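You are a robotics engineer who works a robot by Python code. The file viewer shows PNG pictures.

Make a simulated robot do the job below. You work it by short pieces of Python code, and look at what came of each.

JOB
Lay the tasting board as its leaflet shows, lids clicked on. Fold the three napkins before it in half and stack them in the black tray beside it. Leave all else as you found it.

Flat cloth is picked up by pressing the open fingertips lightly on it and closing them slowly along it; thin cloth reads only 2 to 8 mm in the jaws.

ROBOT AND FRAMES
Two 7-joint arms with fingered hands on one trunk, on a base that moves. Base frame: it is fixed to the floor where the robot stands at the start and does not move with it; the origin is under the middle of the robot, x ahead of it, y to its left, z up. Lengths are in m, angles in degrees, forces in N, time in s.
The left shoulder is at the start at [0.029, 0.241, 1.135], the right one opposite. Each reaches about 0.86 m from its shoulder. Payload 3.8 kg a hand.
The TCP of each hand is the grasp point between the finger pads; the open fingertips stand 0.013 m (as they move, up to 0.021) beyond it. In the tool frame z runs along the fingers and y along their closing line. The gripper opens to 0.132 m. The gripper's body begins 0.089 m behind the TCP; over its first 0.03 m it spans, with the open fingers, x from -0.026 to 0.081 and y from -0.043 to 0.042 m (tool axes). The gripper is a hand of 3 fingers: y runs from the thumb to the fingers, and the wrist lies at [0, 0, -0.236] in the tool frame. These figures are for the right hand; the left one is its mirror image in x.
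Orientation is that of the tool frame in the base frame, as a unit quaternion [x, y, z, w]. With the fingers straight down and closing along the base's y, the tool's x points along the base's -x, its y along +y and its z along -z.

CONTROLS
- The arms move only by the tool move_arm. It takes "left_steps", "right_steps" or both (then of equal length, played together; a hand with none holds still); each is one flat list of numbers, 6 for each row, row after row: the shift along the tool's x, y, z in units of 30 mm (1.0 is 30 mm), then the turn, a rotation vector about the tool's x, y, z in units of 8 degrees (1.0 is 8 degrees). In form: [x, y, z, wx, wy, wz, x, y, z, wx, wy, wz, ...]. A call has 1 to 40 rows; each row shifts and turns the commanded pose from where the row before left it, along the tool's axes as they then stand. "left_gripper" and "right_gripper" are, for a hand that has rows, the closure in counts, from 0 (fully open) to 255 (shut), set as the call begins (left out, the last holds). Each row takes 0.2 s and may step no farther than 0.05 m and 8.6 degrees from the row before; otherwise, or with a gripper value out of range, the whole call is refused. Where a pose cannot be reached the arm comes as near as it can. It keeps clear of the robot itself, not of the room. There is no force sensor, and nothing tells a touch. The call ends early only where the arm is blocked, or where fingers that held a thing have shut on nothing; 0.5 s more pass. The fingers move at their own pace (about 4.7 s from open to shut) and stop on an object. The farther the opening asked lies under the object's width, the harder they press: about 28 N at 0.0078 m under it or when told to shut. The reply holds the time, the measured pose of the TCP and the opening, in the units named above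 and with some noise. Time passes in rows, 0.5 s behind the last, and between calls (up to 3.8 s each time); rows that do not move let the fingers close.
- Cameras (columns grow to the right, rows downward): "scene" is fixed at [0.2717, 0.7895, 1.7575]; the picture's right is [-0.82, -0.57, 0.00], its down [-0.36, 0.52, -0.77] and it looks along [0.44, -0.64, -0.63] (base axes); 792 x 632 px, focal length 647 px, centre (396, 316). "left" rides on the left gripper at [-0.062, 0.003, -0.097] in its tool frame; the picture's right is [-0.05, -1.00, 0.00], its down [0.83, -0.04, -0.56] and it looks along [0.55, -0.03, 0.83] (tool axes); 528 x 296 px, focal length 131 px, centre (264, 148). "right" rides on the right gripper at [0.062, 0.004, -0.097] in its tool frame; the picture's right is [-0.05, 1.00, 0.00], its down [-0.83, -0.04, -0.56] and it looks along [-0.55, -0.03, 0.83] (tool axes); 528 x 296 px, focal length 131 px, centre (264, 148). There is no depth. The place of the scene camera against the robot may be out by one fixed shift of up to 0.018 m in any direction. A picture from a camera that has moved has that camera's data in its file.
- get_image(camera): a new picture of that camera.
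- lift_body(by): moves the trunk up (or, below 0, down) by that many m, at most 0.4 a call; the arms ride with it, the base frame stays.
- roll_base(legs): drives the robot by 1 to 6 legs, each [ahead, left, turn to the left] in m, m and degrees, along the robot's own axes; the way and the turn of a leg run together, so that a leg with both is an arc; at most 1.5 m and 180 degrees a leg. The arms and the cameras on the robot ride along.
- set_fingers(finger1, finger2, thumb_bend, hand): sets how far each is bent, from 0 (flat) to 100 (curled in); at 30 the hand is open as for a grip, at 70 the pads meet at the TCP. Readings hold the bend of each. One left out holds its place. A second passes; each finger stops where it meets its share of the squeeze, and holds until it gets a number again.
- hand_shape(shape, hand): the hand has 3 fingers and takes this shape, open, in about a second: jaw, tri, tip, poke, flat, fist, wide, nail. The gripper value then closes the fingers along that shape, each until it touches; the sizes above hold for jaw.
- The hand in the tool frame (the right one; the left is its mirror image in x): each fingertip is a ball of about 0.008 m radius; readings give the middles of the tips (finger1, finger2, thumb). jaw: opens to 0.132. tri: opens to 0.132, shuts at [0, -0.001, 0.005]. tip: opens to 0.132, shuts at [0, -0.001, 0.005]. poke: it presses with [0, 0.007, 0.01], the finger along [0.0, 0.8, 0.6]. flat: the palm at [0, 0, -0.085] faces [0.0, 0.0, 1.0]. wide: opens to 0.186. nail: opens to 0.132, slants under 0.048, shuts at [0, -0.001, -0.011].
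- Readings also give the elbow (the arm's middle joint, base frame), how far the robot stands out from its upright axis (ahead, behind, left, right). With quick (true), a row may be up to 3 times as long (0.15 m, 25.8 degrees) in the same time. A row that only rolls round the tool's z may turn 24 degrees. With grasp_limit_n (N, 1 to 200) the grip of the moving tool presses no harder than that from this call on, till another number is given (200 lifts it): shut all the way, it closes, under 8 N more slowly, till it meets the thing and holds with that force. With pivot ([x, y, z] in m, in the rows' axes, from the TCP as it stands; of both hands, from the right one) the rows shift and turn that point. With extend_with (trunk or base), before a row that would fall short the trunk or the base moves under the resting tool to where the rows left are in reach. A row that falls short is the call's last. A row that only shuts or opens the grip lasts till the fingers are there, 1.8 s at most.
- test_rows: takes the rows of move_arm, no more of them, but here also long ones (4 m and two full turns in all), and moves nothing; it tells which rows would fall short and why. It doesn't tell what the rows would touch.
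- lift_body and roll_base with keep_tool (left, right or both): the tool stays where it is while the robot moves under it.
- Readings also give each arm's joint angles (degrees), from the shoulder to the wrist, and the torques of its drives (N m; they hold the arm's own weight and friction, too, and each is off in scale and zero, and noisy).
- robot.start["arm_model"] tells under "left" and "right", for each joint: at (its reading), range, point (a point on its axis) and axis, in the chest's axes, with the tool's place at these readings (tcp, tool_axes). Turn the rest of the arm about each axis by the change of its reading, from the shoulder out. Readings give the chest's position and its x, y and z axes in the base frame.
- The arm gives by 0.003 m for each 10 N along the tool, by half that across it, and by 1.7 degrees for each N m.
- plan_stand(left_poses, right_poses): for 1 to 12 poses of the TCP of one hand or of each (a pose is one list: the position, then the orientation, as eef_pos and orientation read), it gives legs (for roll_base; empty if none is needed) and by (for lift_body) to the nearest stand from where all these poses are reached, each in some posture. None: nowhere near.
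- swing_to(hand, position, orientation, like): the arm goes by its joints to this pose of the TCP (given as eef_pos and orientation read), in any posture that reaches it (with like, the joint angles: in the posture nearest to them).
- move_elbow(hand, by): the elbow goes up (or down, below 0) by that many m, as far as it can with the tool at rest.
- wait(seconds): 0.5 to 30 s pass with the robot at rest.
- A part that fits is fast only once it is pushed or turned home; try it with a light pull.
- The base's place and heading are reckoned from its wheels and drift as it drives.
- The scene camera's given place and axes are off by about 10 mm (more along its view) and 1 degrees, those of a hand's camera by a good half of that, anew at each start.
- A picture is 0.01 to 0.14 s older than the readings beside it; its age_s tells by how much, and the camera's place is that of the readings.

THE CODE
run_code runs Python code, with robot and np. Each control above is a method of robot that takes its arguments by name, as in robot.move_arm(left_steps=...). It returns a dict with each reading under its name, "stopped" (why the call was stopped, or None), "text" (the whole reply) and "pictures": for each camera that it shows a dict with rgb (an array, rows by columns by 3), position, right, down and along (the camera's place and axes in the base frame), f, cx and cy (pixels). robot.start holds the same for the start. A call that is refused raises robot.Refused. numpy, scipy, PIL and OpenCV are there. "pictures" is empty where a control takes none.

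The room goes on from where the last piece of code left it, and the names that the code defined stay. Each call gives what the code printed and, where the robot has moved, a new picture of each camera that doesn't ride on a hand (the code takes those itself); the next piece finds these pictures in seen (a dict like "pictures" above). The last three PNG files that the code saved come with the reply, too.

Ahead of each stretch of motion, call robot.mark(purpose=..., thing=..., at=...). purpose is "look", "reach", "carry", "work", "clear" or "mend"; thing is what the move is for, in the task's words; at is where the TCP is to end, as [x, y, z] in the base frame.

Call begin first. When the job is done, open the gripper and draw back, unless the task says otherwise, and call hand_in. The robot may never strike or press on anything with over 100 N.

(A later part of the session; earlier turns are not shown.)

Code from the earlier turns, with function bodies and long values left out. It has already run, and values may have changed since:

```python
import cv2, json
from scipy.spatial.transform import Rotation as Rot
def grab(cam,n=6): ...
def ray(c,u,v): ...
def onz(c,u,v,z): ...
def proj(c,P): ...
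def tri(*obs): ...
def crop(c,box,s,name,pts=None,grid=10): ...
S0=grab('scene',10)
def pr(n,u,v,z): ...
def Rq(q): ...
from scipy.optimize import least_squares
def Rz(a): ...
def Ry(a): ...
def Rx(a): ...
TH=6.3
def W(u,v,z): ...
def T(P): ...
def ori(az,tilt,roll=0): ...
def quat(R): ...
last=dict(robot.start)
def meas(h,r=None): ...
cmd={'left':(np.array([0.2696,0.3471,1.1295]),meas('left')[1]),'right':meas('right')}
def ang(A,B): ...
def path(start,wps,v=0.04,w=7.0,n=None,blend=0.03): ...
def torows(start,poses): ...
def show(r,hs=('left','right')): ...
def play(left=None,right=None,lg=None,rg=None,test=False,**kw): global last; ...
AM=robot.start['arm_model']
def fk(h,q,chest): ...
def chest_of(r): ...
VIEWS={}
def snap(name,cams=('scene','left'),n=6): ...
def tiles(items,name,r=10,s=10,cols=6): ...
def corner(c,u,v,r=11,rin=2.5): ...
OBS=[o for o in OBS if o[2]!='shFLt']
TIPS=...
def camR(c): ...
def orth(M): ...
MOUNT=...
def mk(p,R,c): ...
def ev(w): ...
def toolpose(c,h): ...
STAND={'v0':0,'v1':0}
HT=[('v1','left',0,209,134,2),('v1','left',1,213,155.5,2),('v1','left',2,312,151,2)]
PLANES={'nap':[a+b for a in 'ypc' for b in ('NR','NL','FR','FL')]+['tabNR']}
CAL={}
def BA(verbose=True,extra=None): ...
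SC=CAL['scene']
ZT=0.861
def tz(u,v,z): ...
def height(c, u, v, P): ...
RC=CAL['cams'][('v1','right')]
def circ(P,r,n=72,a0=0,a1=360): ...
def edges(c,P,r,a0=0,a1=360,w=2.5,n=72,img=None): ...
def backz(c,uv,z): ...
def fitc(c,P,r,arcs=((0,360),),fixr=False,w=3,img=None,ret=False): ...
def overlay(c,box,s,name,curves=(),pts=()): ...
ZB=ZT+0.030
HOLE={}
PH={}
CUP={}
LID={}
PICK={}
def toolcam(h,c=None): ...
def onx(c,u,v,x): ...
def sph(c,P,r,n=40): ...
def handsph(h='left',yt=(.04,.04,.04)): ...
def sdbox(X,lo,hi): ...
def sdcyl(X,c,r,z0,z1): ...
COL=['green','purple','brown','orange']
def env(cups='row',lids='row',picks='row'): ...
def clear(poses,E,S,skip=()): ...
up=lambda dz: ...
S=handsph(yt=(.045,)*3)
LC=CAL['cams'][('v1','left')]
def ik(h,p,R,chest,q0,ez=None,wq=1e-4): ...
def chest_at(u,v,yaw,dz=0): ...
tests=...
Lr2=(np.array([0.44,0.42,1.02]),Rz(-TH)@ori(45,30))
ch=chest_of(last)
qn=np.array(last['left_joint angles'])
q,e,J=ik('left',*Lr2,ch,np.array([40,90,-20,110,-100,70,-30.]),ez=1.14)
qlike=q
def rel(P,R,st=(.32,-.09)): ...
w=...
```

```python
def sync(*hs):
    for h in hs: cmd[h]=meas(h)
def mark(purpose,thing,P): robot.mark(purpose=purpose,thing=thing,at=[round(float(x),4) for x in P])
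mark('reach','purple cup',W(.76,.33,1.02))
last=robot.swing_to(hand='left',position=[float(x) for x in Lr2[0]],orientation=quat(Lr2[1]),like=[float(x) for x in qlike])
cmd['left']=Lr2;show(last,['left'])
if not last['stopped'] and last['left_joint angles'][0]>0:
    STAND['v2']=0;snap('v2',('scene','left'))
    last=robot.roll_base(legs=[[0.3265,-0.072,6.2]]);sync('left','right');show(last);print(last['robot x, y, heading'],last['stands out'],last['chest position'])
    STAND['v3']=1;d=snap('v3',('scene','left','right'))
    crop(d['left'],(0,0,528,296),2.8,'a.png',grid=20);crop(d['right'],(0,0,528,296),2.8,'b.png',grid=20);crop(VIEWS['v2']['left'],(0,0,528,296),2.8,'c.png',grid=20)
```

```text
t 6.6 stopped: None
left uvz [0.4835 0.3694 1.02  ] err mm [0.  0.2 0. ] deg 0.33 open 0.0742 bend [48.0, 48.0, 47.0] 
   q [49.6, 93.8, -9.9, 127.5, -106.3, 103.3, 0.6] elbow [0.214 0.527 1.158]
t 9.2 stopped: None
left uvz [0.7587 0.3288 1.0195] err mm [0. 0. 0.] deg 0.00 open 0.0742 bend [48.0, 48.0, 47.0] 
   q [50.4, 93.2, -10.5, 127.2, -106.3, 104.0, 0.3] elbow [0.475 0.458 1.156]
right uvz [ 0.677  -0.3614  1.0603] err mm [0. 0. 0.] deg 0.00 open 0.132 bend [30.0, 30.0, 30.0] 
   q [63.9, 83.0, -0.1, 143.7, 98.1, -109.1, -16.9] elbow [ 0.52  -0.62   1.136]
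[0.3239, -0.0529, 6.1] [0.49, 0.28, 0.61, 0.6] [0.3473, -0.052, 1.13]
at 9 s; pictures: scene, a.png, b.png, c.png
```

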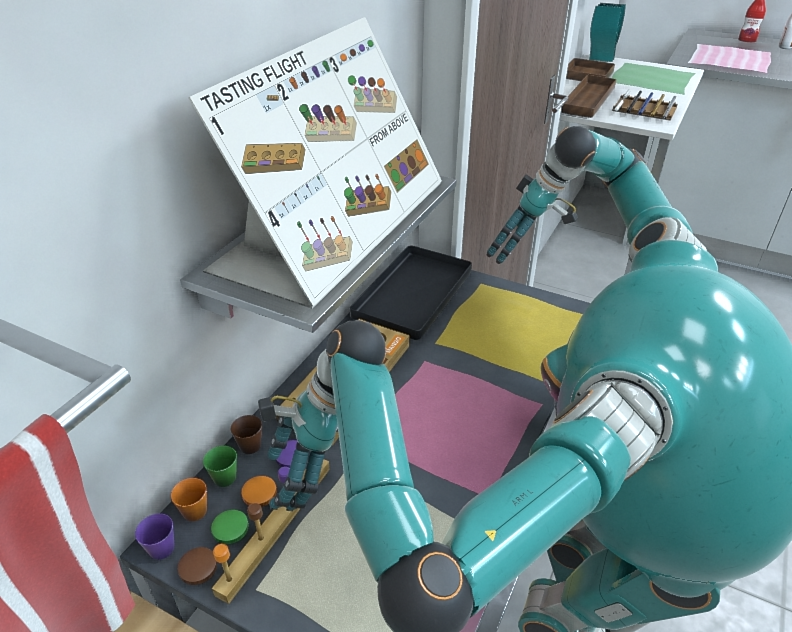

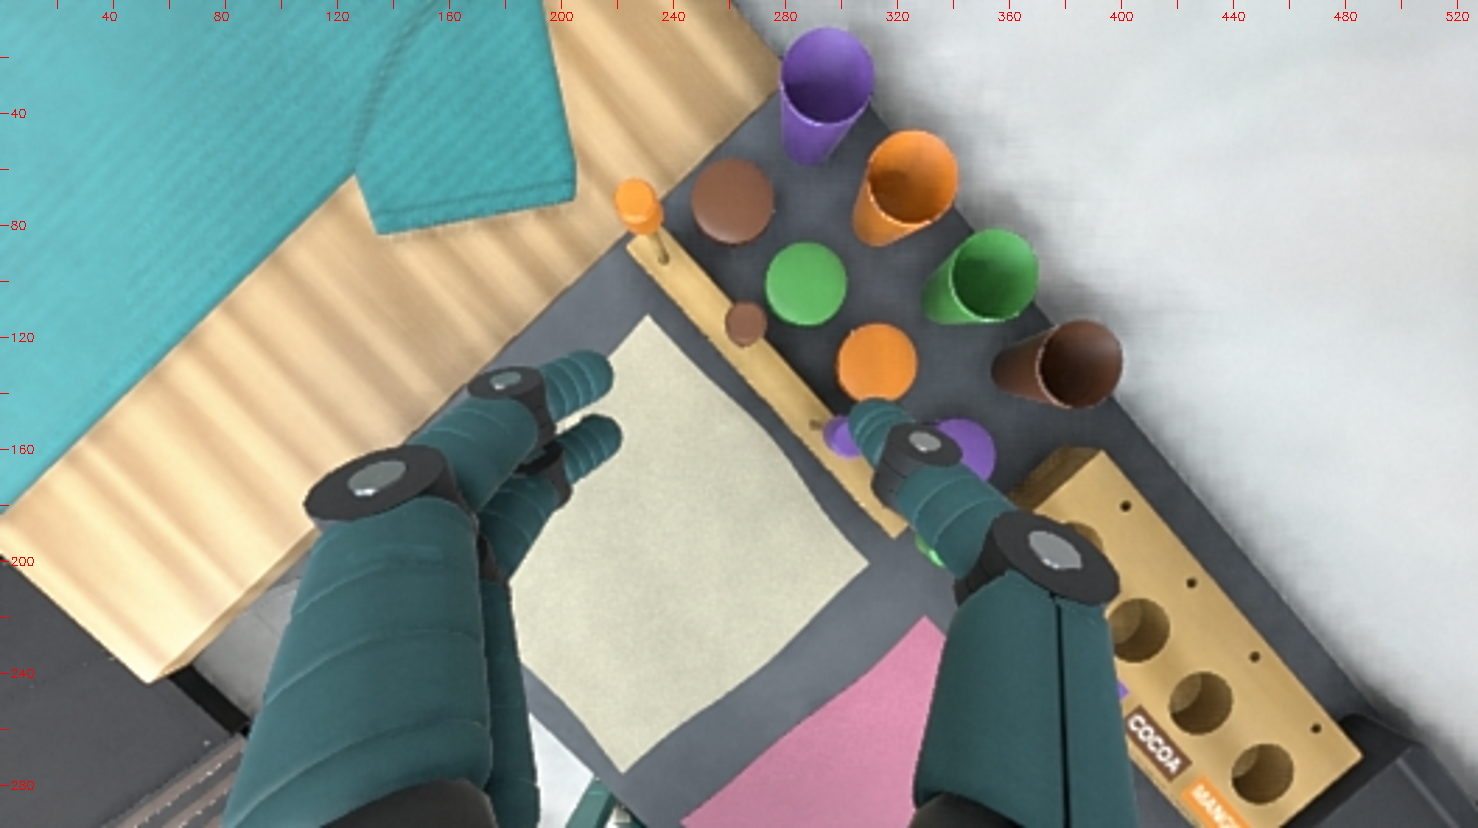

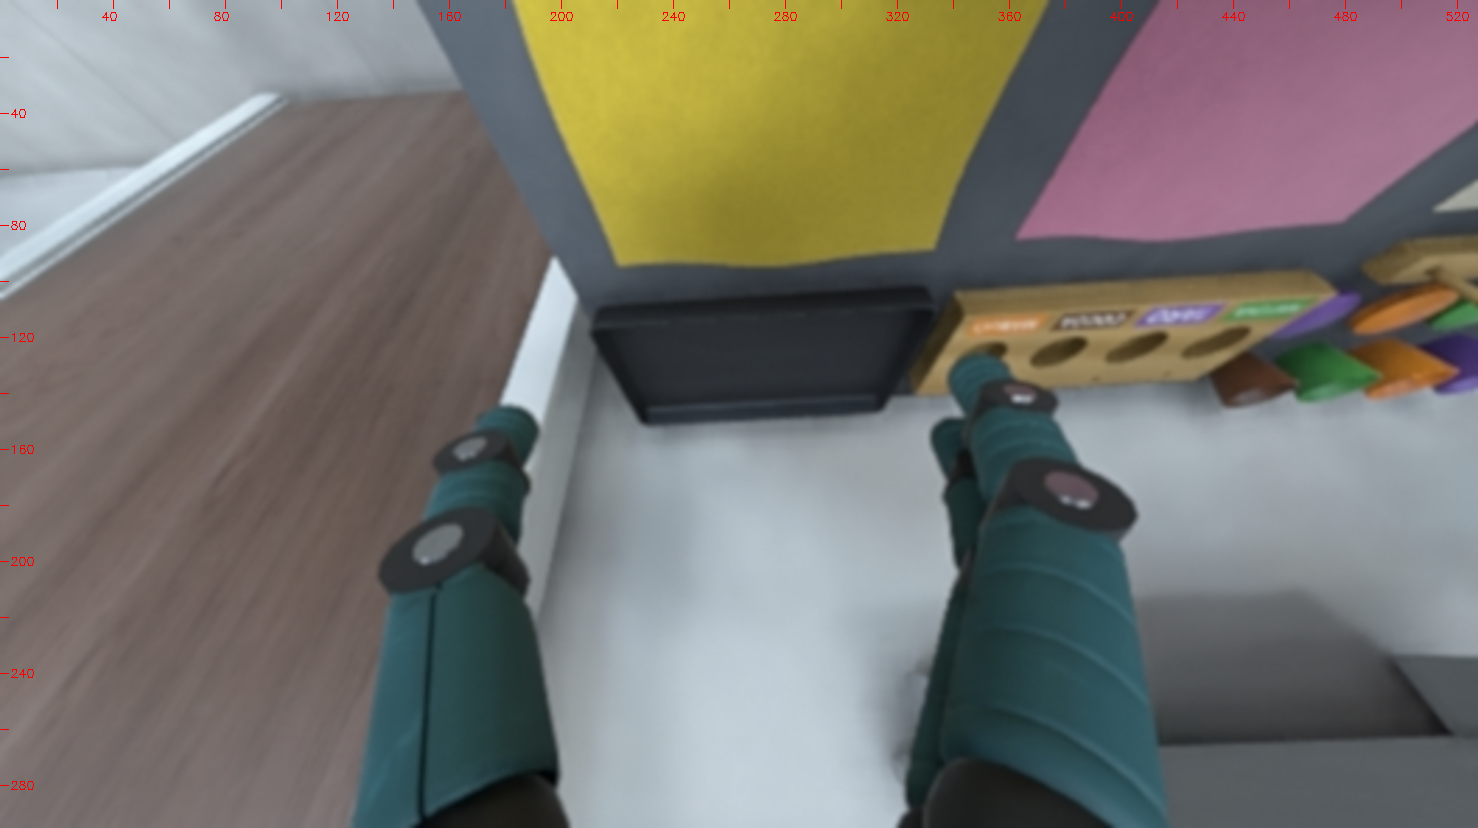

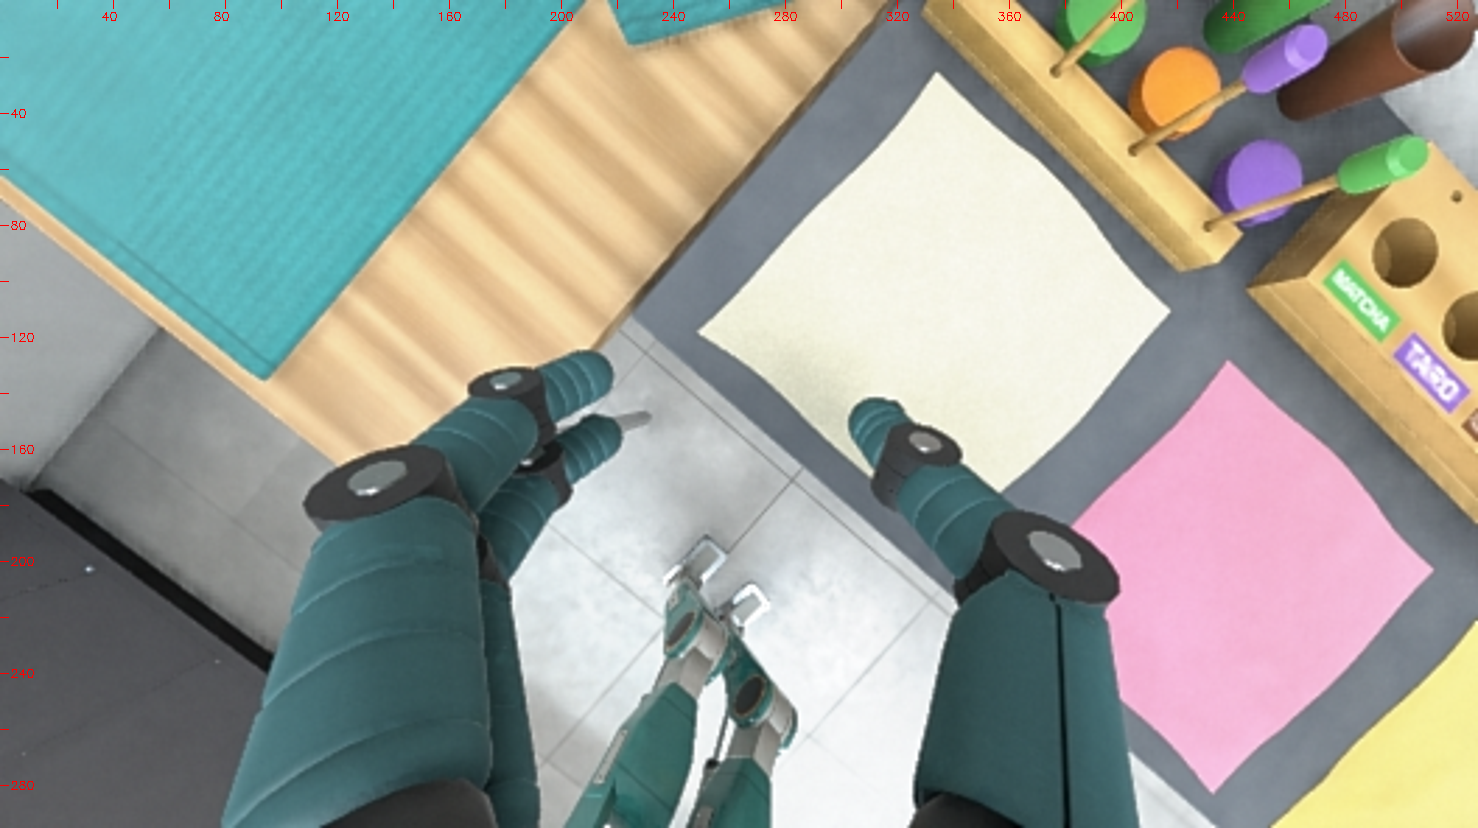

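```python
def hcam(vw,h):
    c=VIEWS[vw][h];p,R=toolpose(c,h);return mk(p+R@CAL['mount'][h][0],R@CAL['mount'][h][1],c)
def blob(c,u,v,r=3.2):
    g=c['rgb'].astype(float).mean(2)
    for _ in range(4):
        x0,y0=int(round(u)),int(round(v));k=int(r+3);Y,X=np.mgrid[y0-k:y0+k+1,x0-k:x0+k+1];a=g[Y,X];dd=np.hypot(X-u,Y-v)
        bg=np.median(a[(dd>r)&(dd<r+2)]);w=np.clip(bg*.93-a,0,None)*(dd<=r);u,v=(w*X).sum()/w.sum(),(w*Y).sum()/w.sum()
    return np.array([u,v])
IT=[]
def addobs(vw,cam,n,uv,s=.35):
    global OBS
    OBS=[o for o in OBS if o[:3]!=(vw,cam,n)]+[(vw,cam,n,uv[0],uv[1],s)];IT.append((vw+cam[0]+' '+n,VIEWS[vw][cam],*uv))
def circobs(vw,cam,n,uv,z,r,c=None,s=.35,**k):
    c=c or (SC if cam=='scene' else hcam(vw,cam));P,rr,e=fitc(c,onz(c,*uv,z),r,**k);addobs(vw,cam,n,proj(c,P),s);print(vw,n,T(P),round(rr,4),e);return P,rr
for n in COL:
    addobs('v0','scene','hole_'+n,proj(SC,HOLE[n]));addobs('v0','scene','ph_'+n,blob(S0,*proj(SC,PH[n])))
    addobs('v0','scene','cup_'+n,proj(SC,CUP[n]),.5);addobs('v0','scene','lid_'+n,proj(SC,LID[n]),.5)
for n,kv in [('green',(311.3,437.7)),('purple',(284,471.3)),('brown',(254.3,508.2)),('orange',(220.7,549.3))]: addobs('v0','scene','knob_'+n,kv,.6)
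IT=[]
for (vw,cam),dd in {('v3','left'):dict(cFL=(231,112),cFR=(310,201),cNR=(222,276),pFL=(330,220)),('v2','left'):dict(cFL=(334,25),cFR=(417.5,111),cNL=(249,118),pFL=(438,128),pFR=(512,203),pNR=(433,283)),
  ('v3','right'):dict(yFR=(220,94.5),yFL=(334,88.5),pFR=(362,85),pFL=(480,78.5))}.items():
    for n,uv in dd.items(): addobs(vw,cam,n,corner(VIEWS[vw][cam],*uv,r=9),.4)
for n,uv in zip(COL,[(401.7,180.3),(425,207.7),(447.5,234),(469.5,259.7)]): addobs('v3','left','ph_'+n,blob(VIEWS['v3']['left'],*uv))
addobs('v2','left','ph_green',blob(VIEWS['v2']['left'],519.7,69.7))
cv=[]
for n,uv,z,r,k in [('hole_brown',(428.5,251),ZB,.0235,{}),('hole_orange',(450.5,275.7),ZB,.0235,{}),('cup_purple',(295,26.5),.913,.026,{}),('cup_orange',(325.5,62.5),.913,.026,{}),('cup_green',(355,98),.913,.026,{}),('cup_brown',(385.5,129.5),.913,.026,{}),
  ('lid_brown',(261.3,71.3),.870,.028,{}),('lid_green',(287.5,100.7),.870,.028,{}),('lid_orange',(312.7,129.3),.870,.028,{}),('knob_brown',(266,115),.954,.0095,{}),('knob_orange',(226.3,71),.954,.0095,dict(w=1.5))]:
    P,rr=circobs('v3','left',n,uv,z,r,**k);cv.append(circ(P,rr,30))
overlay(hcam('v3','left'),(200,0,500,296),4.2,'b.png',cv)
P,rr=circobs('v2','left','hole_green',(501.5,89.7),ZB,.0235)
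P,rr=circobs('v2','left','lid_orange',(421.5,30.7),.87,.028,w=1.5)
P,rr=circobs('v2','left','lid_purple',(451,63.5),.87,.028,w=1.5)
addobs('v2','left','knob_green',(502.3,55.3),.8);addobs('v2','left','knob_purple',(466,15.5),.8)
tiles(IT,'a.png',r=16,s=5,cols=8)
PLANES.update(board=[a+n for n in COL for a in('hole_','ph_')],cups=['cup_'+n for n in COL],lids=['lid_'+n for n in COL],knobs=['knob_'+n for n in COL])
REF=1;BA()
for n,p in CAL['P'].items(): print(n,T(p))
```

```text
v3 hole_brown [ 0.8603 -0.057   0.891 ] 0.0236 0.14
v3 hole_orange [ 0.8601 -0.1325  0.891 ] 0.0236 0.15
v3 cup_purple [0.9289 0.43   0.913 ] 0.026 0.22
v3 cup_orange [0.9287 0.3552 0.913 ] 0.0263 0.28
v3 cup_green [0.9287 0.2798 0.913 ] 0.0261 0.27
v3 cup_brown [0.9335 0.2032 0.913 ] 0.026 0.3
v3 lid_brown [0.8565 0.4318 0.87  ] 0.0283 0.13
v3 lid_green [0.8562 0.3554 0.87  ] 0.0286 0.14
v3 lid_orange [0.856  0.2791 0.87  ] 0.0287 0.15
v3 knob_brown [0.7929 0.3548 0.954 ] 0.0103 0.27
v3 knob_orange [0.7939 0.4318 0.954 ] 0.0101 0.11
v2 hole_green [0.8653 0.0909 0.891 ] 0.0234 0.14
v2 lid_orange [0.8628 0.275  0.87  ] 0.0286 0.15
v2 lid_purple [0.8608 0.1844 0.87  ] 0.0283 0.32
scene [-5.49  6.41  0.69  0.65  0.07 -1.  ] +- [4.89 4.1  4.5  0.19 0.25 0.23]
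left [ 1.24 -1.45 11.33  0.02  0.4   0.2 ] +- [1.3  1.17 1.77 0.19 0.18 0.26]
right [ 0.11  1.01  4.33  0.47  0.65 -0.41] +- [1.91 2.7  2.41 0.24 0.24 0.22]
('v', 'v0', 'left') [ 1.9  -0.06  0.06 -0.   -0.   -0.05] +- [1.56 1.34 1.45 0.2  0.2  0.2 ]
('v', 'v0', 'right') [-0.87  2.53 -2.18 -0.41  0.06  0.04] +- [1.12 1.48 1.45 0.22 0.18 0.16]
('v', 'v1', 'left') [-0.24 -2.65 -0.84  0.    0.2  -0.02] +- [1.09 1.44 1.24 0.16 0.17 0.18]
('v', 'v1', 'right') [-0.41 -1.13  0.05  0.3   0.14 -0.14] +- [1.33 1.44 1.26 0.19 0.18 0.18]
('v', 'v2', 'left') [-0.51  1.69 -4.32 -0.02 -0.08  0.74] +- [1.2  1.42 1.71 0.16 0.16 0.21]
('v', 'v3', 'left') [ 0.51  1.71 -2.07  0.02 -0.08 -0.81] +- [1.45 1.64 1.48 0.19 0.18 0.41]
('v', 'v3', 'right') [ 3.31  0.49  0.59  0.1  -0.18  0.32] +- [2.32 1.42 1.35 0.18 0.22 0.23]
('s', 0) [0.01 0.63 0.52] +- [2.56 2.27 0.26]
('z', 'nap') [852.74] +- [2.53]
('z', 'board') [917.64] +- [5.43]
('z', 'cups') [850.44] +- [10.15]
('z', 'lids') [855.82] +- [3.1]
('z', 'knobs') [923.89] +- [9.9]
rms 4.025816256139307
  big ('v0', 'scene', 'yFR') [ 0.3 -1.6]
  big ('v0', 'scene', 'pFL') [ 1.1 -0.2]
  big ('v0', 'scene', 'cFR') [ 1.1 -0.4]
  big ('v0', 'scene', 'cFL') [ 1.3 -0.9]
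  big ('v1', 'right', 'yFL') [1.4 0.2]
  big ('v1', 'right', 'cFR') [ 1.7 -0. ]
  big ('v0', 'scene', 'hole_green') [1.6 0.3]
  big ('v0', 'scene', 'ph_green') [ 4.  -0.1]
  big ('v0', 'scene', 'cup_green') [-1.7 -0.3]
  big ('v0', 'scene', 'lid_green') [ 0.9 -1.1]
  big ('v0', 'scene', 'hole_purple') [-0.1 -1.1]
  big ('v0', 'scene', 'ph_purple') [-1.2  6.5]
  big ('v0', 'scene', 'cup_purple') [-3.2  0.3]
  big ('v0', 'scene', 'lid_purple') [-0.7 -1.6]
  big ('v0', 'scene', 'hole_brown') [-1.4  5.5]
  big ('v0', 'scene', 'ph_brown') [-0.4  7. ]
  big ('v0', 'scene', 'cup_brown') [-0.4 -7.1]
  big ('v0', 'scene', 'lid_brown') [ 0.5 -1.7]
  big ('v0', 'scene', 'hole_orange') [-0.6  6.5]
  big ('v0', 'scene', 'ph_orange') [0.  7.6]
  big ('v0', 'scene', 'cup_orange') [-2.6  1.4]
  big ('v0', 'scene', 'lid_orange') [-0.1 -1.4]
  big ('v0', 'scene', 'knob_brown') [2.7 5.1]
  big ('v0', 'scene', 'knob_orange') [-0.2  2.8]
  big ('v3', 'left', 'cFL') [-2.9 -0.3]
  big ('v3', 'left', 'cFR') [ 0.4 -2.8]
  big ('v3', 'left', 'cNR') [3.5 0. ]
  big ('v3', 'left', 'pFL') [ 0.9 -3.7]
  big ('v2', 'left', 'cFL') [ 0.2 -1.8]
  big ('v3', 'left', 'ph_green') [-2.3 -3.5]
  big ('v2', 'left', 'ph_green') [ 2.6 -0.1]
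  big ('v3', 'left', 'cup_purple') [-0.  1.]
  big ('v3', 'left', 'cup_orange') [0.3 1.5]
  big ('v3', 'left', 'cup_brown') [2. 0.]
  big ('v3', 'left', 'lid_brown') [-0.8 -0.7]
  big ('v3', 'left', 'lid_green') [-0.5 -1.6]
  big ('v3', 'left', 'lid_orange') [ 0.1 -3.9]
  big ('v2', 'left', 'hole_green') [ 0.5 -0.8]
  big ('v2', 'left', 'lid_orange') [-0.5  0.9]
  big ('v2', 'left', 'lid_purple') [-0.9  0.3]
  big ('v2', 'left', 'knob_green') [-1.9  0.3]
  big ('v2', 'left', 'knob_purple') [-1.9  1.6]
tips [ 1.2  0.2  1.1 -0.1  1.6  0.3  1.8 -0.8 -1.9 -0.2 -0.9  0.6  2.1  0.1]
cFL [0.7568 0.4241 0.8511]
cFR [0.7575 0.173  0.8522]
cNL [0.5026 0.4236 0.8545]
cNR [0.5051 0.1748 0.8524]
cup_brown [1.0633 0.0966 0.7383]
cup_green [0.9687 0.2644 0.85  ]
cup_orange [0.9552 0.3556 0.8661]
cup_purple [0.9458 0.438  0.8802]
hole_brown [0.8408 0.0092 0.9232]
hole_green [0.8624 0.1079 0.8858]
hole_orange [ 0.8421 -0.0633  0.9185]
hole_purple [0.8754 0.0228 0.8745]
knob_brown [0.7969 0.3581 0.9251]
knob_green [0.8019 0.2086 0.9412]
knob_orange [0.7967 0.4373 0.9344]
knob_purple [0.8032 0.2838 0.9384]
lid_brown [0.8594 0.4358 0.8548]
lid_green [0.8605 0.3594 0.8539]
lid_orange [0.8627 0.2845 0.8564]
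lid_purple [0.8646 0.1939 0.856 ]
pFL [0.7629 0.1136 0.8525]
pFR [ 0.7658 -0.1386  0.8529]
pNL [0.5104 0.1134 0.8528]
pNR [ 0.5118 -0.139   0.8527]
ph_brown [0.8796 0.0192 0.9295]
ph_green [0.9055 0.1098 0.8902]
ph_orange [ 0.8833 -0.0547  0.923 ]
ph_purple [0.8711 0.0994 0.944 ]
shNLb [0.7653 0.2294 1.1971]
shNLt [0.7637 0.2292 1.211 ]
shNRt [ 0.7741 -0.2509  1.2109]
tabNR [ 0.5054 -0.5116  0.8488]
yFL [ 0.7722 -0.1987  0.8524]
yFR [ 0.7752 -0.4565  0.8519]
yNL [ 0.5176 -0.1987  0.853 ]
yNR [ 0.5196 -0.4556  0.8527]
at 9 s; pictures: b.png, a.png
```

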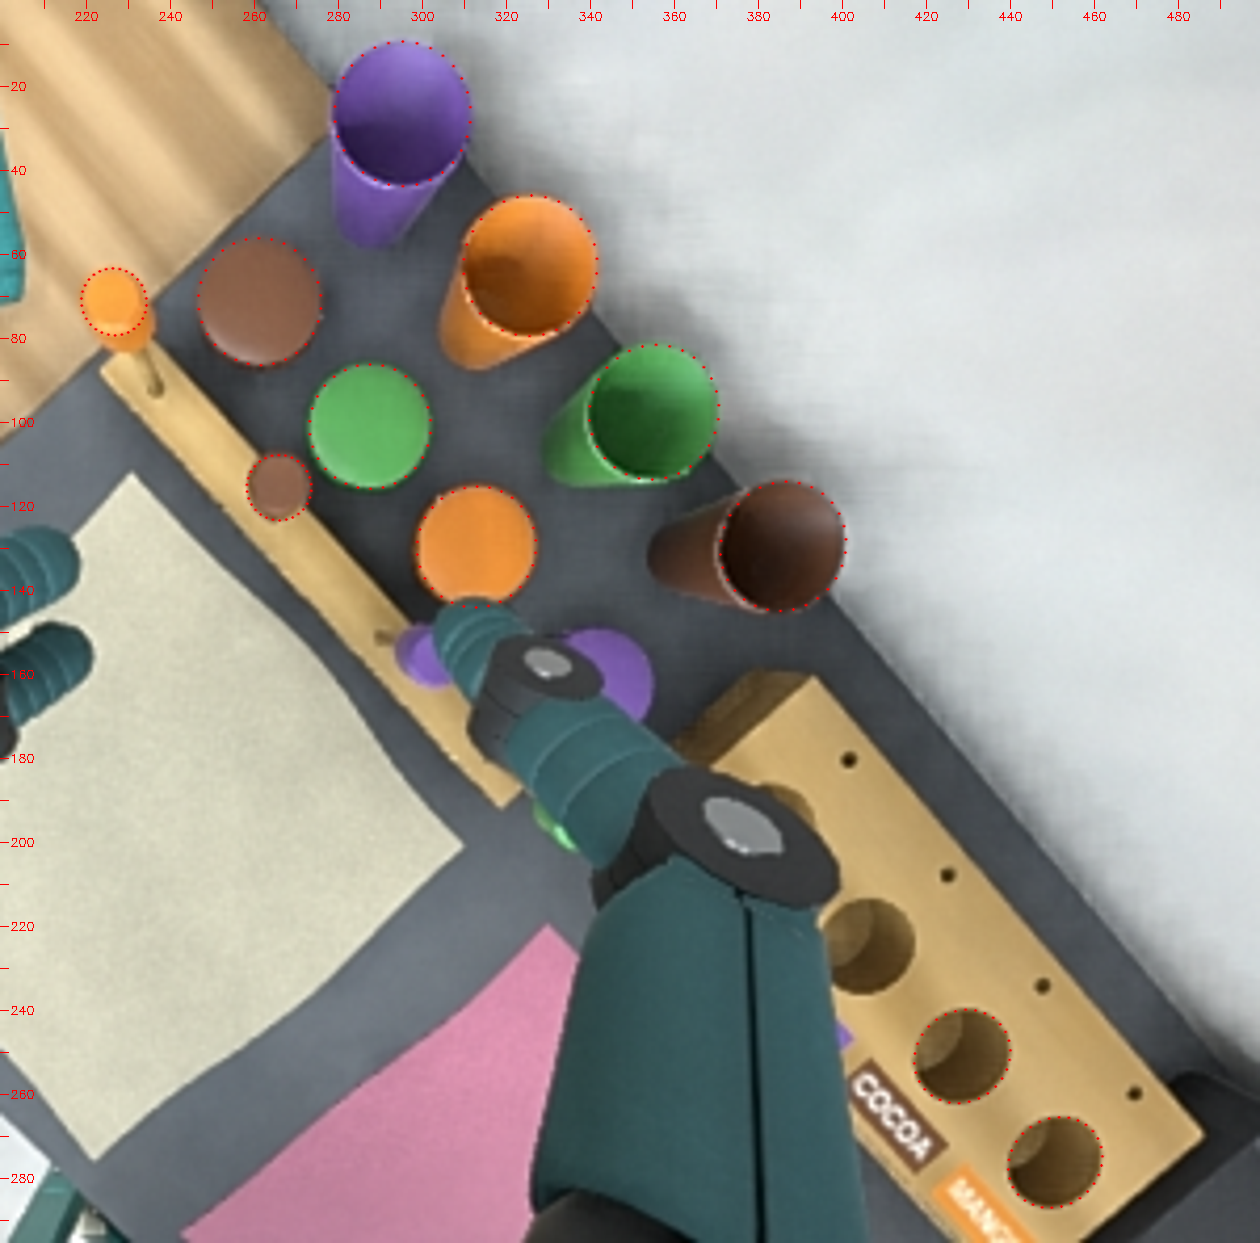

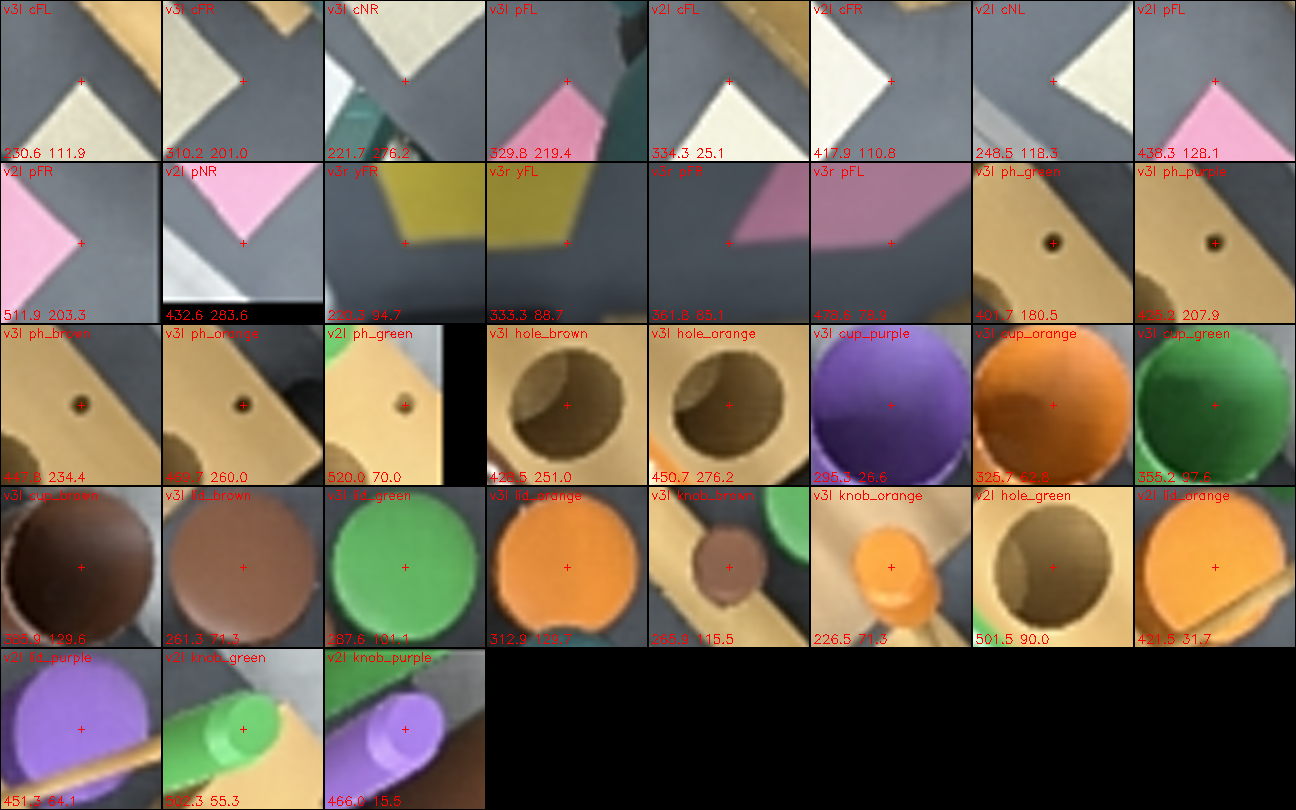

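```python
import inspect
ZI={'hole':.891,'ph':.891,'cup':.913,'lid':.87,'knob':.954}
P0={}
def initp(n):
    if n in P0: return P0[n]
    o=[o for o in OBS if o[2]==n][0]
    z=ZI.get(n.split('_')[0],1.22 if n.startswith('sh') else .862)
    return onz(SC if o[1]=='scene' else hcam(o[0],o[1]),o[3],o[4],z)
XS={}
def BA(verbose=True,extra=None):
    names=sorted({o[2] for o in OBS}); hv=sorted({(o[0],o[1]) for o in OBS if o[1]!='scene'}|{(t[0],t[1]) for t in TIPS})
    stands=sorted(set(STAND.values())-{REF})
    blocks=[('scene',6),('left',6),('right',6)]+[(('v',)+k,6) for k in hv]+[(('s',s),3) for s in stands]+[(('p',n),3) for n in names]+[(('z',k),1) for k in PLANES]
    idx={};i=0
    for k,n in blocks: idx[k]=slice(i,i+n);i+=n
    x0=np.zeros(i)
    TP={k:(toolpose(VIEWS[k[0]][k[1]],k[1]) if k[1] in VIEWS[k[0]] else meas(k[1],VIEWS[k[0]]['r'])) for k in hv}
    SR=camR(S0)
    def rv(w): return cv2.Rodrigues(np.radians(np.array(w,float)))[0]
    def tool(x,vw,h):
        p,R=TP[(vw,h)];e=x[idx[('v',vw,h)]];p=p+e[:3]/1000;R=rv(e[3:])@R
        if STAND[vw]!=REF:
            s=x[idx[('s',STAND[vw])]];c0=np.array([0.6,0,0]);Z=rv([0,0,s[2]]);p=Z@(p-c0)+c0+np.r_[s[:2]/1000,0];R=Z@R
        return p,R
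    def cam(x,vw,h):
        e=x[idx[h]]
        if h=='scene': return mk(S0['position']+e[:3]/1000,SR@rv(e[3:]),S0)
        p,R=tool(x,vw,h); return mk(p+R@(MOUNT[h][0]+e[:3]/1000),R@MOUNT[h][1]@rv(e[3:]),VIEWS[vw][h])
    for n in names: x0[idx[('p',n)]]=1000*initp(n)
    for k,l in PLANES.items(): x0[idx[('z',k)]]=np.mean([x0[idx[('p',n)]][2] for n in l if n in names])
    for k in idx:
        if k in XS: x0[idx[k]]=XS[k]
    G={}
    for j,o in enumerate(OBS): G.setdefault((o[0] if o[1]!='scene' else 'v0',o[1]),[]).append(j)
    UV=np.array([o[3:5] for o in OBS]);SG=np.array([o[5] for o in OBS])[:,None];PI=np.array([np.arange(i)[idx[('p',o[2])]] for o in OBS])
    def res(x):
        e=np.zeros_like(UV)
        for k,js in G.items(): e[js]=proj(cam(x,*k),x[PI[js]]/1000)
        r=list(((e-UV)/SG).ravel())
        sc=cam(x,'v0','scene')
        for vw,h,j,u,v,s in TIPS:
            p,R=tool(x,vw,h); r+=list((proj(sc,p+R@np.array(VIEWS[vw]['r'][h+'_fingertips'][j]))-(u,v))/s)
        for vw,h,j,u,v,s in HT:
            e=x[idx[h]];c=mk(MOUNT[h][0]+e[:3]/1000,MOUNT[h][1]@rv(e[3:]),VIEWS[vw][h])
            r+=list((proj(c,np.array(VIEWS[vw]['r'][h+'_fingertips'][j]))-(u,v))/s)
        r+=list(x[idx['scene']]/[12,12,12,.8,.8,.8])
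        for h in ('left','right'): r+=list(x[idx[h]]/[4,4,4,.5,.5,.5])
        for k in hv: r+=list(x[idx[('v',)+k]]/[1.5,1.5,1.5,.2,.2,.2])
        for s in stands: r+=list(x[idx[('s',s)]]/[15,15,1.5])
        for k,l in PLANES.items():
            r+=[(x[idx[('p',n)]][2]-x[idx[('z',k)]][0])/(0.4 if n!='tabNR' else 2) for n in l if n in names]
        if extra: r+=extra({n:x[idx[('p',n)]] for n in names})
        return np.array(r)
    s=least_squares(res,x0,method='lm',max_nfev=8*i,diff_step=None);s=least_squares(res,s.x,loss='soft_l1',f_scale=2,max_nfev=8,x_scale='jac');x=s.x
    XS.update({k:x[idx[k]].copy() for k in idx})
    CAL.update(scene=cam(x,'v0','scene'),P={n:x[idx[('p',n)]]/1000 for n in names},Z={k:x[idx[('z',k)]][0]/1000 for k in PLANES},
      mount={h:(MOUNT[h][0]+x[idx[h]][:3]/1000,MOUNT[h][1]@ev(x[idx[h]][3:])) for h in ('left','right')},cams={k:cam(x,*k) for k in hv if k[1] in VIEWS[k[0]]},tools={k:tool(x,*k) for k in hv})
    if verbose:
        sd=np.sqrt(np.diag(np.linalg.pinv(s.jac.T@s.jac)))
        for k,n in blocks:
            if k[0]=='p': continue
            print(k,x[idx[k]].round(2),'+-',sd[idx[k]].round(2))
        rr=s.fun[:2*len(OBS)].reshape(-1,2);print('rms',np.sqrt((rr**2).mean()))
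        for o,e in zip(OBS,rr):
            if np.abs(e).max()>2.2: print('  big',o[:3],(e*o[5]).round(1))
        print('tips',s.fun[2*len(OBS):2*len(OBS)+2*len(TIPS)+2*len(HT)].round(1))
BA()
for n,p in CAL['P'].items(): print(n,T(p))
```

```text
scene [-9.9   2.62 -0.75  1.06  0.31  0.37] +- [4.1  3.33 3.98 0.15 0.2  0.17]
left [-2.85 -3.07  3.5   0.36  0.07  0.05] +- [1.17 0.96 1.46 0.16 0.15 0.23]
right [ 3.96  5.1   1.38 -0.17  0.53  0.16] +- [1.76 2.7  2.06 0.22 0.21 0.2 ]
('v', 'v0', 'left') [ 1.51 -0.82  0.51  0.01 -0.   -0.03] +- [1.39 1.38 1.47 0.2  0.2  0.2 ]
('v', 'v0', 'right') [-1.43  0.98 -1.28 -0.37 -0.04  0.18] +- [1.1  1.23 1.25 0.2  0.17 0.16]
('v', 'v1', 'left') [-0.09 -2.75 -0.9   0.06  0.15 -0.51] +- [1.04 1.37 1.05 0.14 0.16 0.18]
('v', 'v1', 'right') [ 0.19  0.44  0.72  0.27 -0.02  0.08] +- [1.28 1.29 1.24 0.18 0.17 0.16]
('v', 'v2', 'left') [-0.19  1.65  0.62  0.07 -0.06  0.2 ] +- [1.11 1.33 1.09 0.14 0.15 0.17]
('v', 'v3', 'left') [ 0.4   0.39  0.42  0.06 -0.06  0.15] +- [1.38 1.36 1.07 0.14 0.15 0.18]
('v', 'v3', 'right') [-0.22 -0.43 -0.18  0.13  0.03 -0.07] +- [1.38 1.37 1.24 0.17 0.2  0.17]
('s', 0) [-3.37 -0.54 -0.09] +- [2.12 1.9  0.2 ]
('z', 'nap') [863.33] +- [2.25]
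('z', 'board') [894.13] +- [2.39]
('z', 'cups') [915.08] +- [2.5]
('z', 'lids') [875.79] +- [2.38]
('z', 'knobs') [958.48] +- [2.11]
rms 0.3441648574030459
tips [-0.  -0.3 -0.3 -0.4  0.5  0.9  0.4  0.4 -0.2  0.1  0.4  0.1 -0.4 -0.1]
cFL [0.7593 0.4192 0.8634]
cFR [0.7565 0.1691 0.8632]
cNL [0.5063 0.4252 0.8634]
cNR [0.504  0.1755 0.8633]
cup_brown [0.9346 0.2065 0.9151]
cup_green [0.9291 0.2823 0.9151]
cup_orange [0.9288 0.3575 0.9151]
cup_purple [0.9285 0.4322 0.915 ]
hole_brown [ 0.8635 -0.0495  0.8941]
hole_green [0.8628 0.0984 0.8941]
hole_orange [ 0.8639 -0.1234  0.8942]
hole_purple [0.8631 0.0246 0.8941]
knob_brown [0.793  0.3556 0.9584]
knob_green [0.7943 0.2065 0.9585]
knob_orange [0.7932 0.4309 0.9585]
knob_purple [0.7941 0.282  0.9585]
lid_brown [0.8551 0.432  0.8758]
lid_green [0.8555 0.357  0.8758]
lid_orange [0.8559 0.282  0.8758]
lid_purple [0.8544 0.1929 0.8758]
pFL [0.7609 0.1093 0.8632]
pFR [ 0.7577 -0.1402  0.8634]
pNL [0.5083 0.1151 0.8634]
pNR [ 0.5047 -0.1344  0.8634]
ph_brown [ 0.9133 -0.0494  0.8941]
ph_green [0.9126 0.0985 0.8941]
ph_orange [ 0.9137 -0.1233  0.8941]
ph_purple [0.913  0.0244 0.8941]
shNLb [0.7559 0.2253 1.208 ]
shNLt [0.7541 0.2252 1.2218]
shNRt [ 0.7574 -0.2508  1.2205]
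tabNR [ 0.49   -0.4964  0.8622]
yFL [ 0.7626 -0.1998  0.8634]
yFR [ 0.7595 -0.45    0.8634]
yNL [ 0.5094 -0.1934  0.8634]
yNR [ 0.5061 -0.446   0.8633]
at 9 s; pictures: none, as the robot has not moved
```

```python
def refresh():
    global SC,ZT,ZB
    SC=CAL['scene'];P=CAL['P'];ZT=CAL['Z']['nap']-.001;ZB=CAL['Z']['board']
    for n in COL: HOLE[n]=P['hole_'+n];PH[n]=P['ph_'+n];CUP[n]=P['cup_'+n];LID[n]=P['lid_'+n];PICK[n]=P['knob_'+n]
refresh()
ST={'cups':{n:'row' for n in COL},'lids':{n:'row' for n in COL},'picks':{n:'row' for n in COL}}
def env():
    E={'shelf':('b',(.754,-.251,1.207),(1,.228,1.6)),'brL':('b',(.91,.183,1.15),(1,.21,1.21)),'brR':('b',(.91,-.235,1.15),(1,-.205,1.21)),'wall':('b',(.98,-1,0),(2,1,2)),
       'towel':('b',(.80,.51,.95),(.92,.9,1.33)),'rail':('b',(.80,.44,1.25),(1,.9,1.33)),'board':('b',(.803,-.163,ZT),(.925,.138,ZB)),'rack':('b',(.779,.183,ZT),(.808,.455,.881))}
    for n in COL:
        s=ST['cups'][n]
        if s=='row':E['cup'+n]=('c',T(CUP[n]),.0262,ZT,.915)
        elif s=='in':E['cup'+n]=('c',T(HOLE[n]),.0262,ZT,.929)
        s=ST['lids'][n]
        if s=='row':E['lid'+n]=('c',T(LID[n]),.0283,ZT,.876)
        elif s=='in':E['lid'+n]=('c',T(HOLE[n]),.0283,.92,.936)
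        s=ST['picks'][n]
        if s in('row','in'):
            c,zt=(T(PICK[n]),.9585) if s=='row' else (T(PH[n]),.968)
            E['stick'+n]=('c',c,.003,ZT,zt);E['knob'+n]=('c',c,.01,zt-.015,zt)
    return E
def dik(h,poses,q=None):
    ch=chest_of(last);q=np.array(last[h+'_joint angles'] if q is None else q,float);lo,hi=np.array(AM[h]['range']).T;out=[]
    for p,R in poses:
        for _ in range(4):
            a,B,J=fk(h,q,ch);e=np.r_[p-a,Rot.from_matrix(R@B.T).as_rotvec()]
            Jm=np.zeros((6,7))
            for i in range(7):
                dq=q.copy();dq[i]+=.01;a2,B2,_=fk(h,dq,ch);Jm[:,i]=np.r_[a2-a,Rot.from_matrix(B2@B.T).as_rotvec()]/.01
            q=q+np.linalg.pinv(Jm,1e-4)@e
        out.append((q.copy(),fk(h,q,ch)[2]))
    return out
def check(poses,yt=.042,skip=(),h='left',held=None,arm=True,show_n=3,start=None):
    st=start or cmd[h];dense=[]
    for a,b in zip([st]+poses,poses):
        dense+=[((a[0]+b[0])/2,orth(a[1]+b[1])),b]
    S=handsph(h,(yt,)*3 if np.isscalar(yt) else yt)
    if held is not None: S=np.vstack([S,held])
    X=np.vstack([T(p+S[:,:3]@R.T) for p,R in dense]);r=np.tile(S[:,3],len(dense));row=np.repeat(np.arange(len(dense))//2+1,len(S))
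    if arm:
        qs=dik(h,poses)
        for i,(q,J) in enumerate(qs):
            t=np.linspace(0,1,12)[:,None];X=np.vstack([X,T(J[5]*(1-t)+J[3]*t)]);r=np.r_[r,np.linspace(.041,.05,12)];row=np.r_[row,[i+1]*12]
        print('  pred q',qs[-1][0].round(0),'elbow',T(qs[-1][1][3]).round(3))
    o=[]
    for k,e in env().items():
        if any(s in k for s in skip):continue
        d=(sdbox(X,*e[1:]) if e[0]=='b' else sdcyl(X,*e[1:]))-r;o.append((round(d.min()*1000),k,int(row[d.argmin()])))
    o=sorted(o);print('  clear',len(poses),'rows',o[:show_n]);return o[0][0]
def G(P,z,R,off=(0,0,.005)): return (np.r_[P[0],P[1],z]-R@np.array(off),R)
Rc=ori(45,30)
pp=path(cmd['left'],[(W(.87,.40,.995),Rc),G(CUP['purple'],.942,Rc)],v=.035)
check(pp);check(path(pp[-1],[G(CUP['purple'],.901,Rc)],v=.015),start=pp[-1],arm=False,skip=['cuppurple']);play(pp,test=True)
mark('reach','purple cup',G(CUP['purple'],.901,Rc)[0])
play(pp,lg=124)
STAND['c1']=1;d=snap('c1');c=hcam('c1','left')
overlay(c,(100,0,528,296),3.3,'a.png',[circ(CUP[n],.026,36) for n in COL]+[circ(LID[n],.028,36) for n in COL]+[circ(PICK[n],.01,16) for n in COL])
print(last['left_fingertips'])
```

```text
pred q [  65.   74.  -28.   83. -127.   89.  -29.] elbow [0.559 0.416 1.088]
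  clear 8 rows [(13, 'wall', 8), (16, 'shelf', 3), (19, 'cuppurple', 8)]
  clear 5 rows [(6, 'cuporange', 5), (13, 'wall', 1), (15, 'lidbrown', 5)]
8 rows: every row is in reach
left fingertips at the last pose, as now bent (base frame): [[0.848, 0.567, 0.947], [0.835, 0.551, 0.935], [0.911, 0.503, 0.942]]
t 11.3 stopped: None
left uvz [0.9268 0.4303 0.9464] err mm [ 0.1 -0.2  0.1] deg 0.24 open 0.068 bend [50.0, 50.0, 49.0] 
   q [65.7, 75.0, -30.4, 82.8, -125.7, 88.2, -28.0] elbow [0.558 0.417 1.095]
[[-0.0121, 0.0425, 0.0053], [0.0124, 0.0415, 0.0056], [-0.0001, -0.0425, 0.0035]]
at 11 s; pictures: scene, a.png
```

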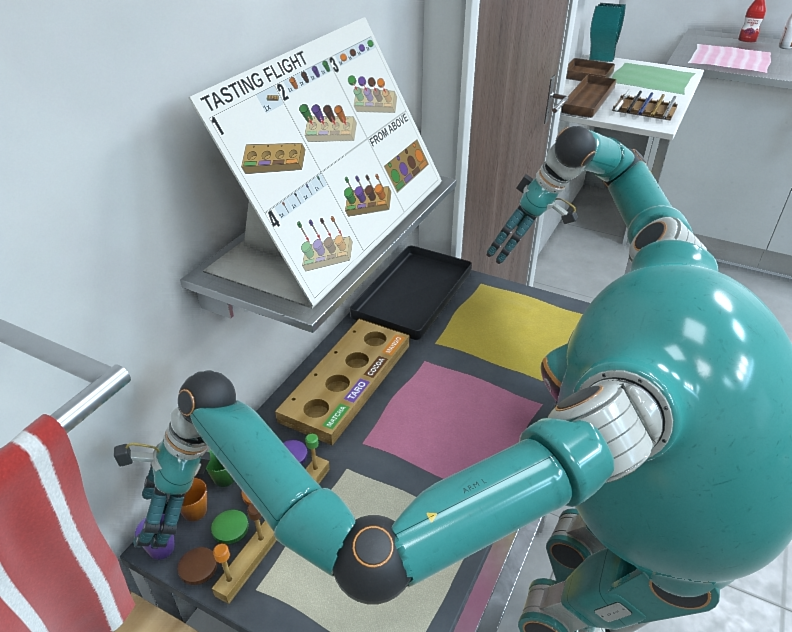

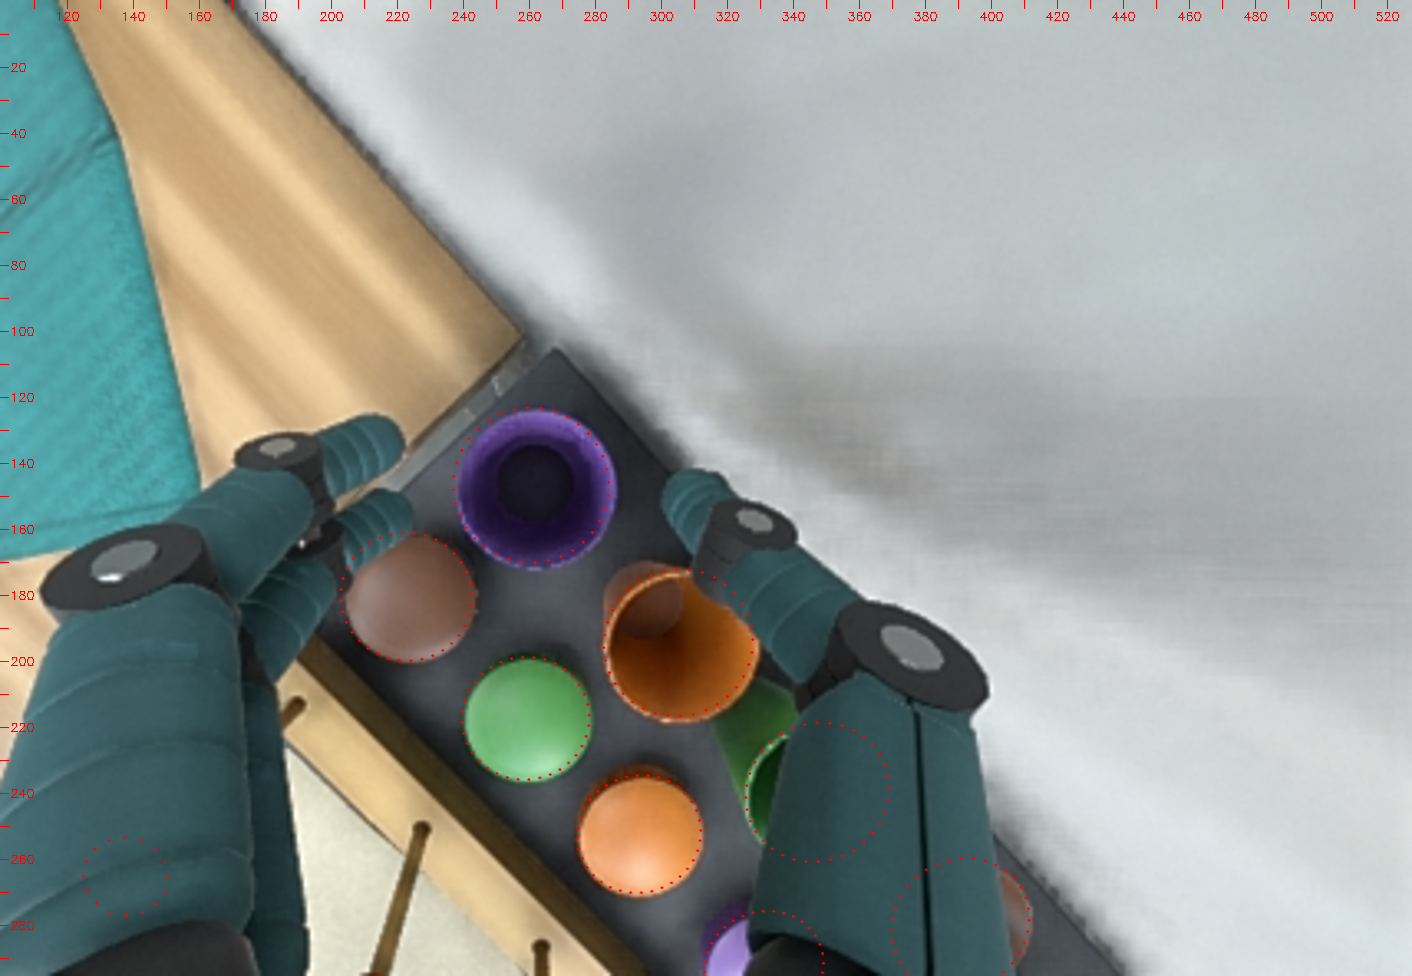

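```python
for n in ('purple','orange'): circobs('c1','left','cup_'+n,proj(c,CUP[n]),.915,.026,s=.3)
for n in ('brown','green','orange'): circobs('c1','left','lid_'+n,proj(c,LID[n]),.8758,.028,w=2,s=.4)
P,_,_=fitc(c,CUP['purple'],.026)
g=G(P,.901,Rc)
play(path(cmd['left'],[g],v=.016))
r=play([g],lg=255,grasp_limit_n=10);print(r['left_fingertips'])
STAND['c2']=1;d=snap('c2');c=hcam('c2','left')
P2,r2,e=fitc(c,P,.026);print(T(P2-P),r2,e)
overlay(c,(160,70,380,230),6,'a.png',[circ(P2,r2,36)])
```

```text
c1 cup_purple [0.9292 0.4295 0.915 ] 0.0263 0.21
c1 cup_orange [0.9284 0.354  0.915 ] 0.0262 0.19
c1 lid_brown [0.8556 0.4295 0.8758] 0.0277 0.1
c1 lid_green [0.8555 0.3546 0.8758] 0.028 0.1
c1 lid_orange [0.8554 0.2794 0.8758] 0.0281 0.11
t 12.5 stopped: None
left uvz [0.927  0.4278 0.9058] err mm [-0.4  0.   0.5] deg 0.15 open 0.068 bend [50.0, 50.0, 49.0] 
   q [62.3, 73.3, -31.7, 82.9, -127.7, 84.3, -25.9] elbow [0.555 0.417 1.078]
t 14.2 stopped: None
left uvz [0.9273 0.4276 0.906 ] err mm [-0.1 -0.1  0.7] deg 0.05 open 0.043 bend [57.0, 57.0, 57.0] 
   q [62.3, 73.3, -31.7, 82.9, -127.7, 84.2, -25.9] elbow [0.556 0.417 1.078]
[[-0.012, 0.0299, 0.0051], [0.0117, 0.0303, 0.0044], [0.0004, -0.0312, 0.0043]]
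[-0.0003 -0.0015  0.    ] 0.026904323629917654 0.14
at 14 s; pictures: scene, a.png
```

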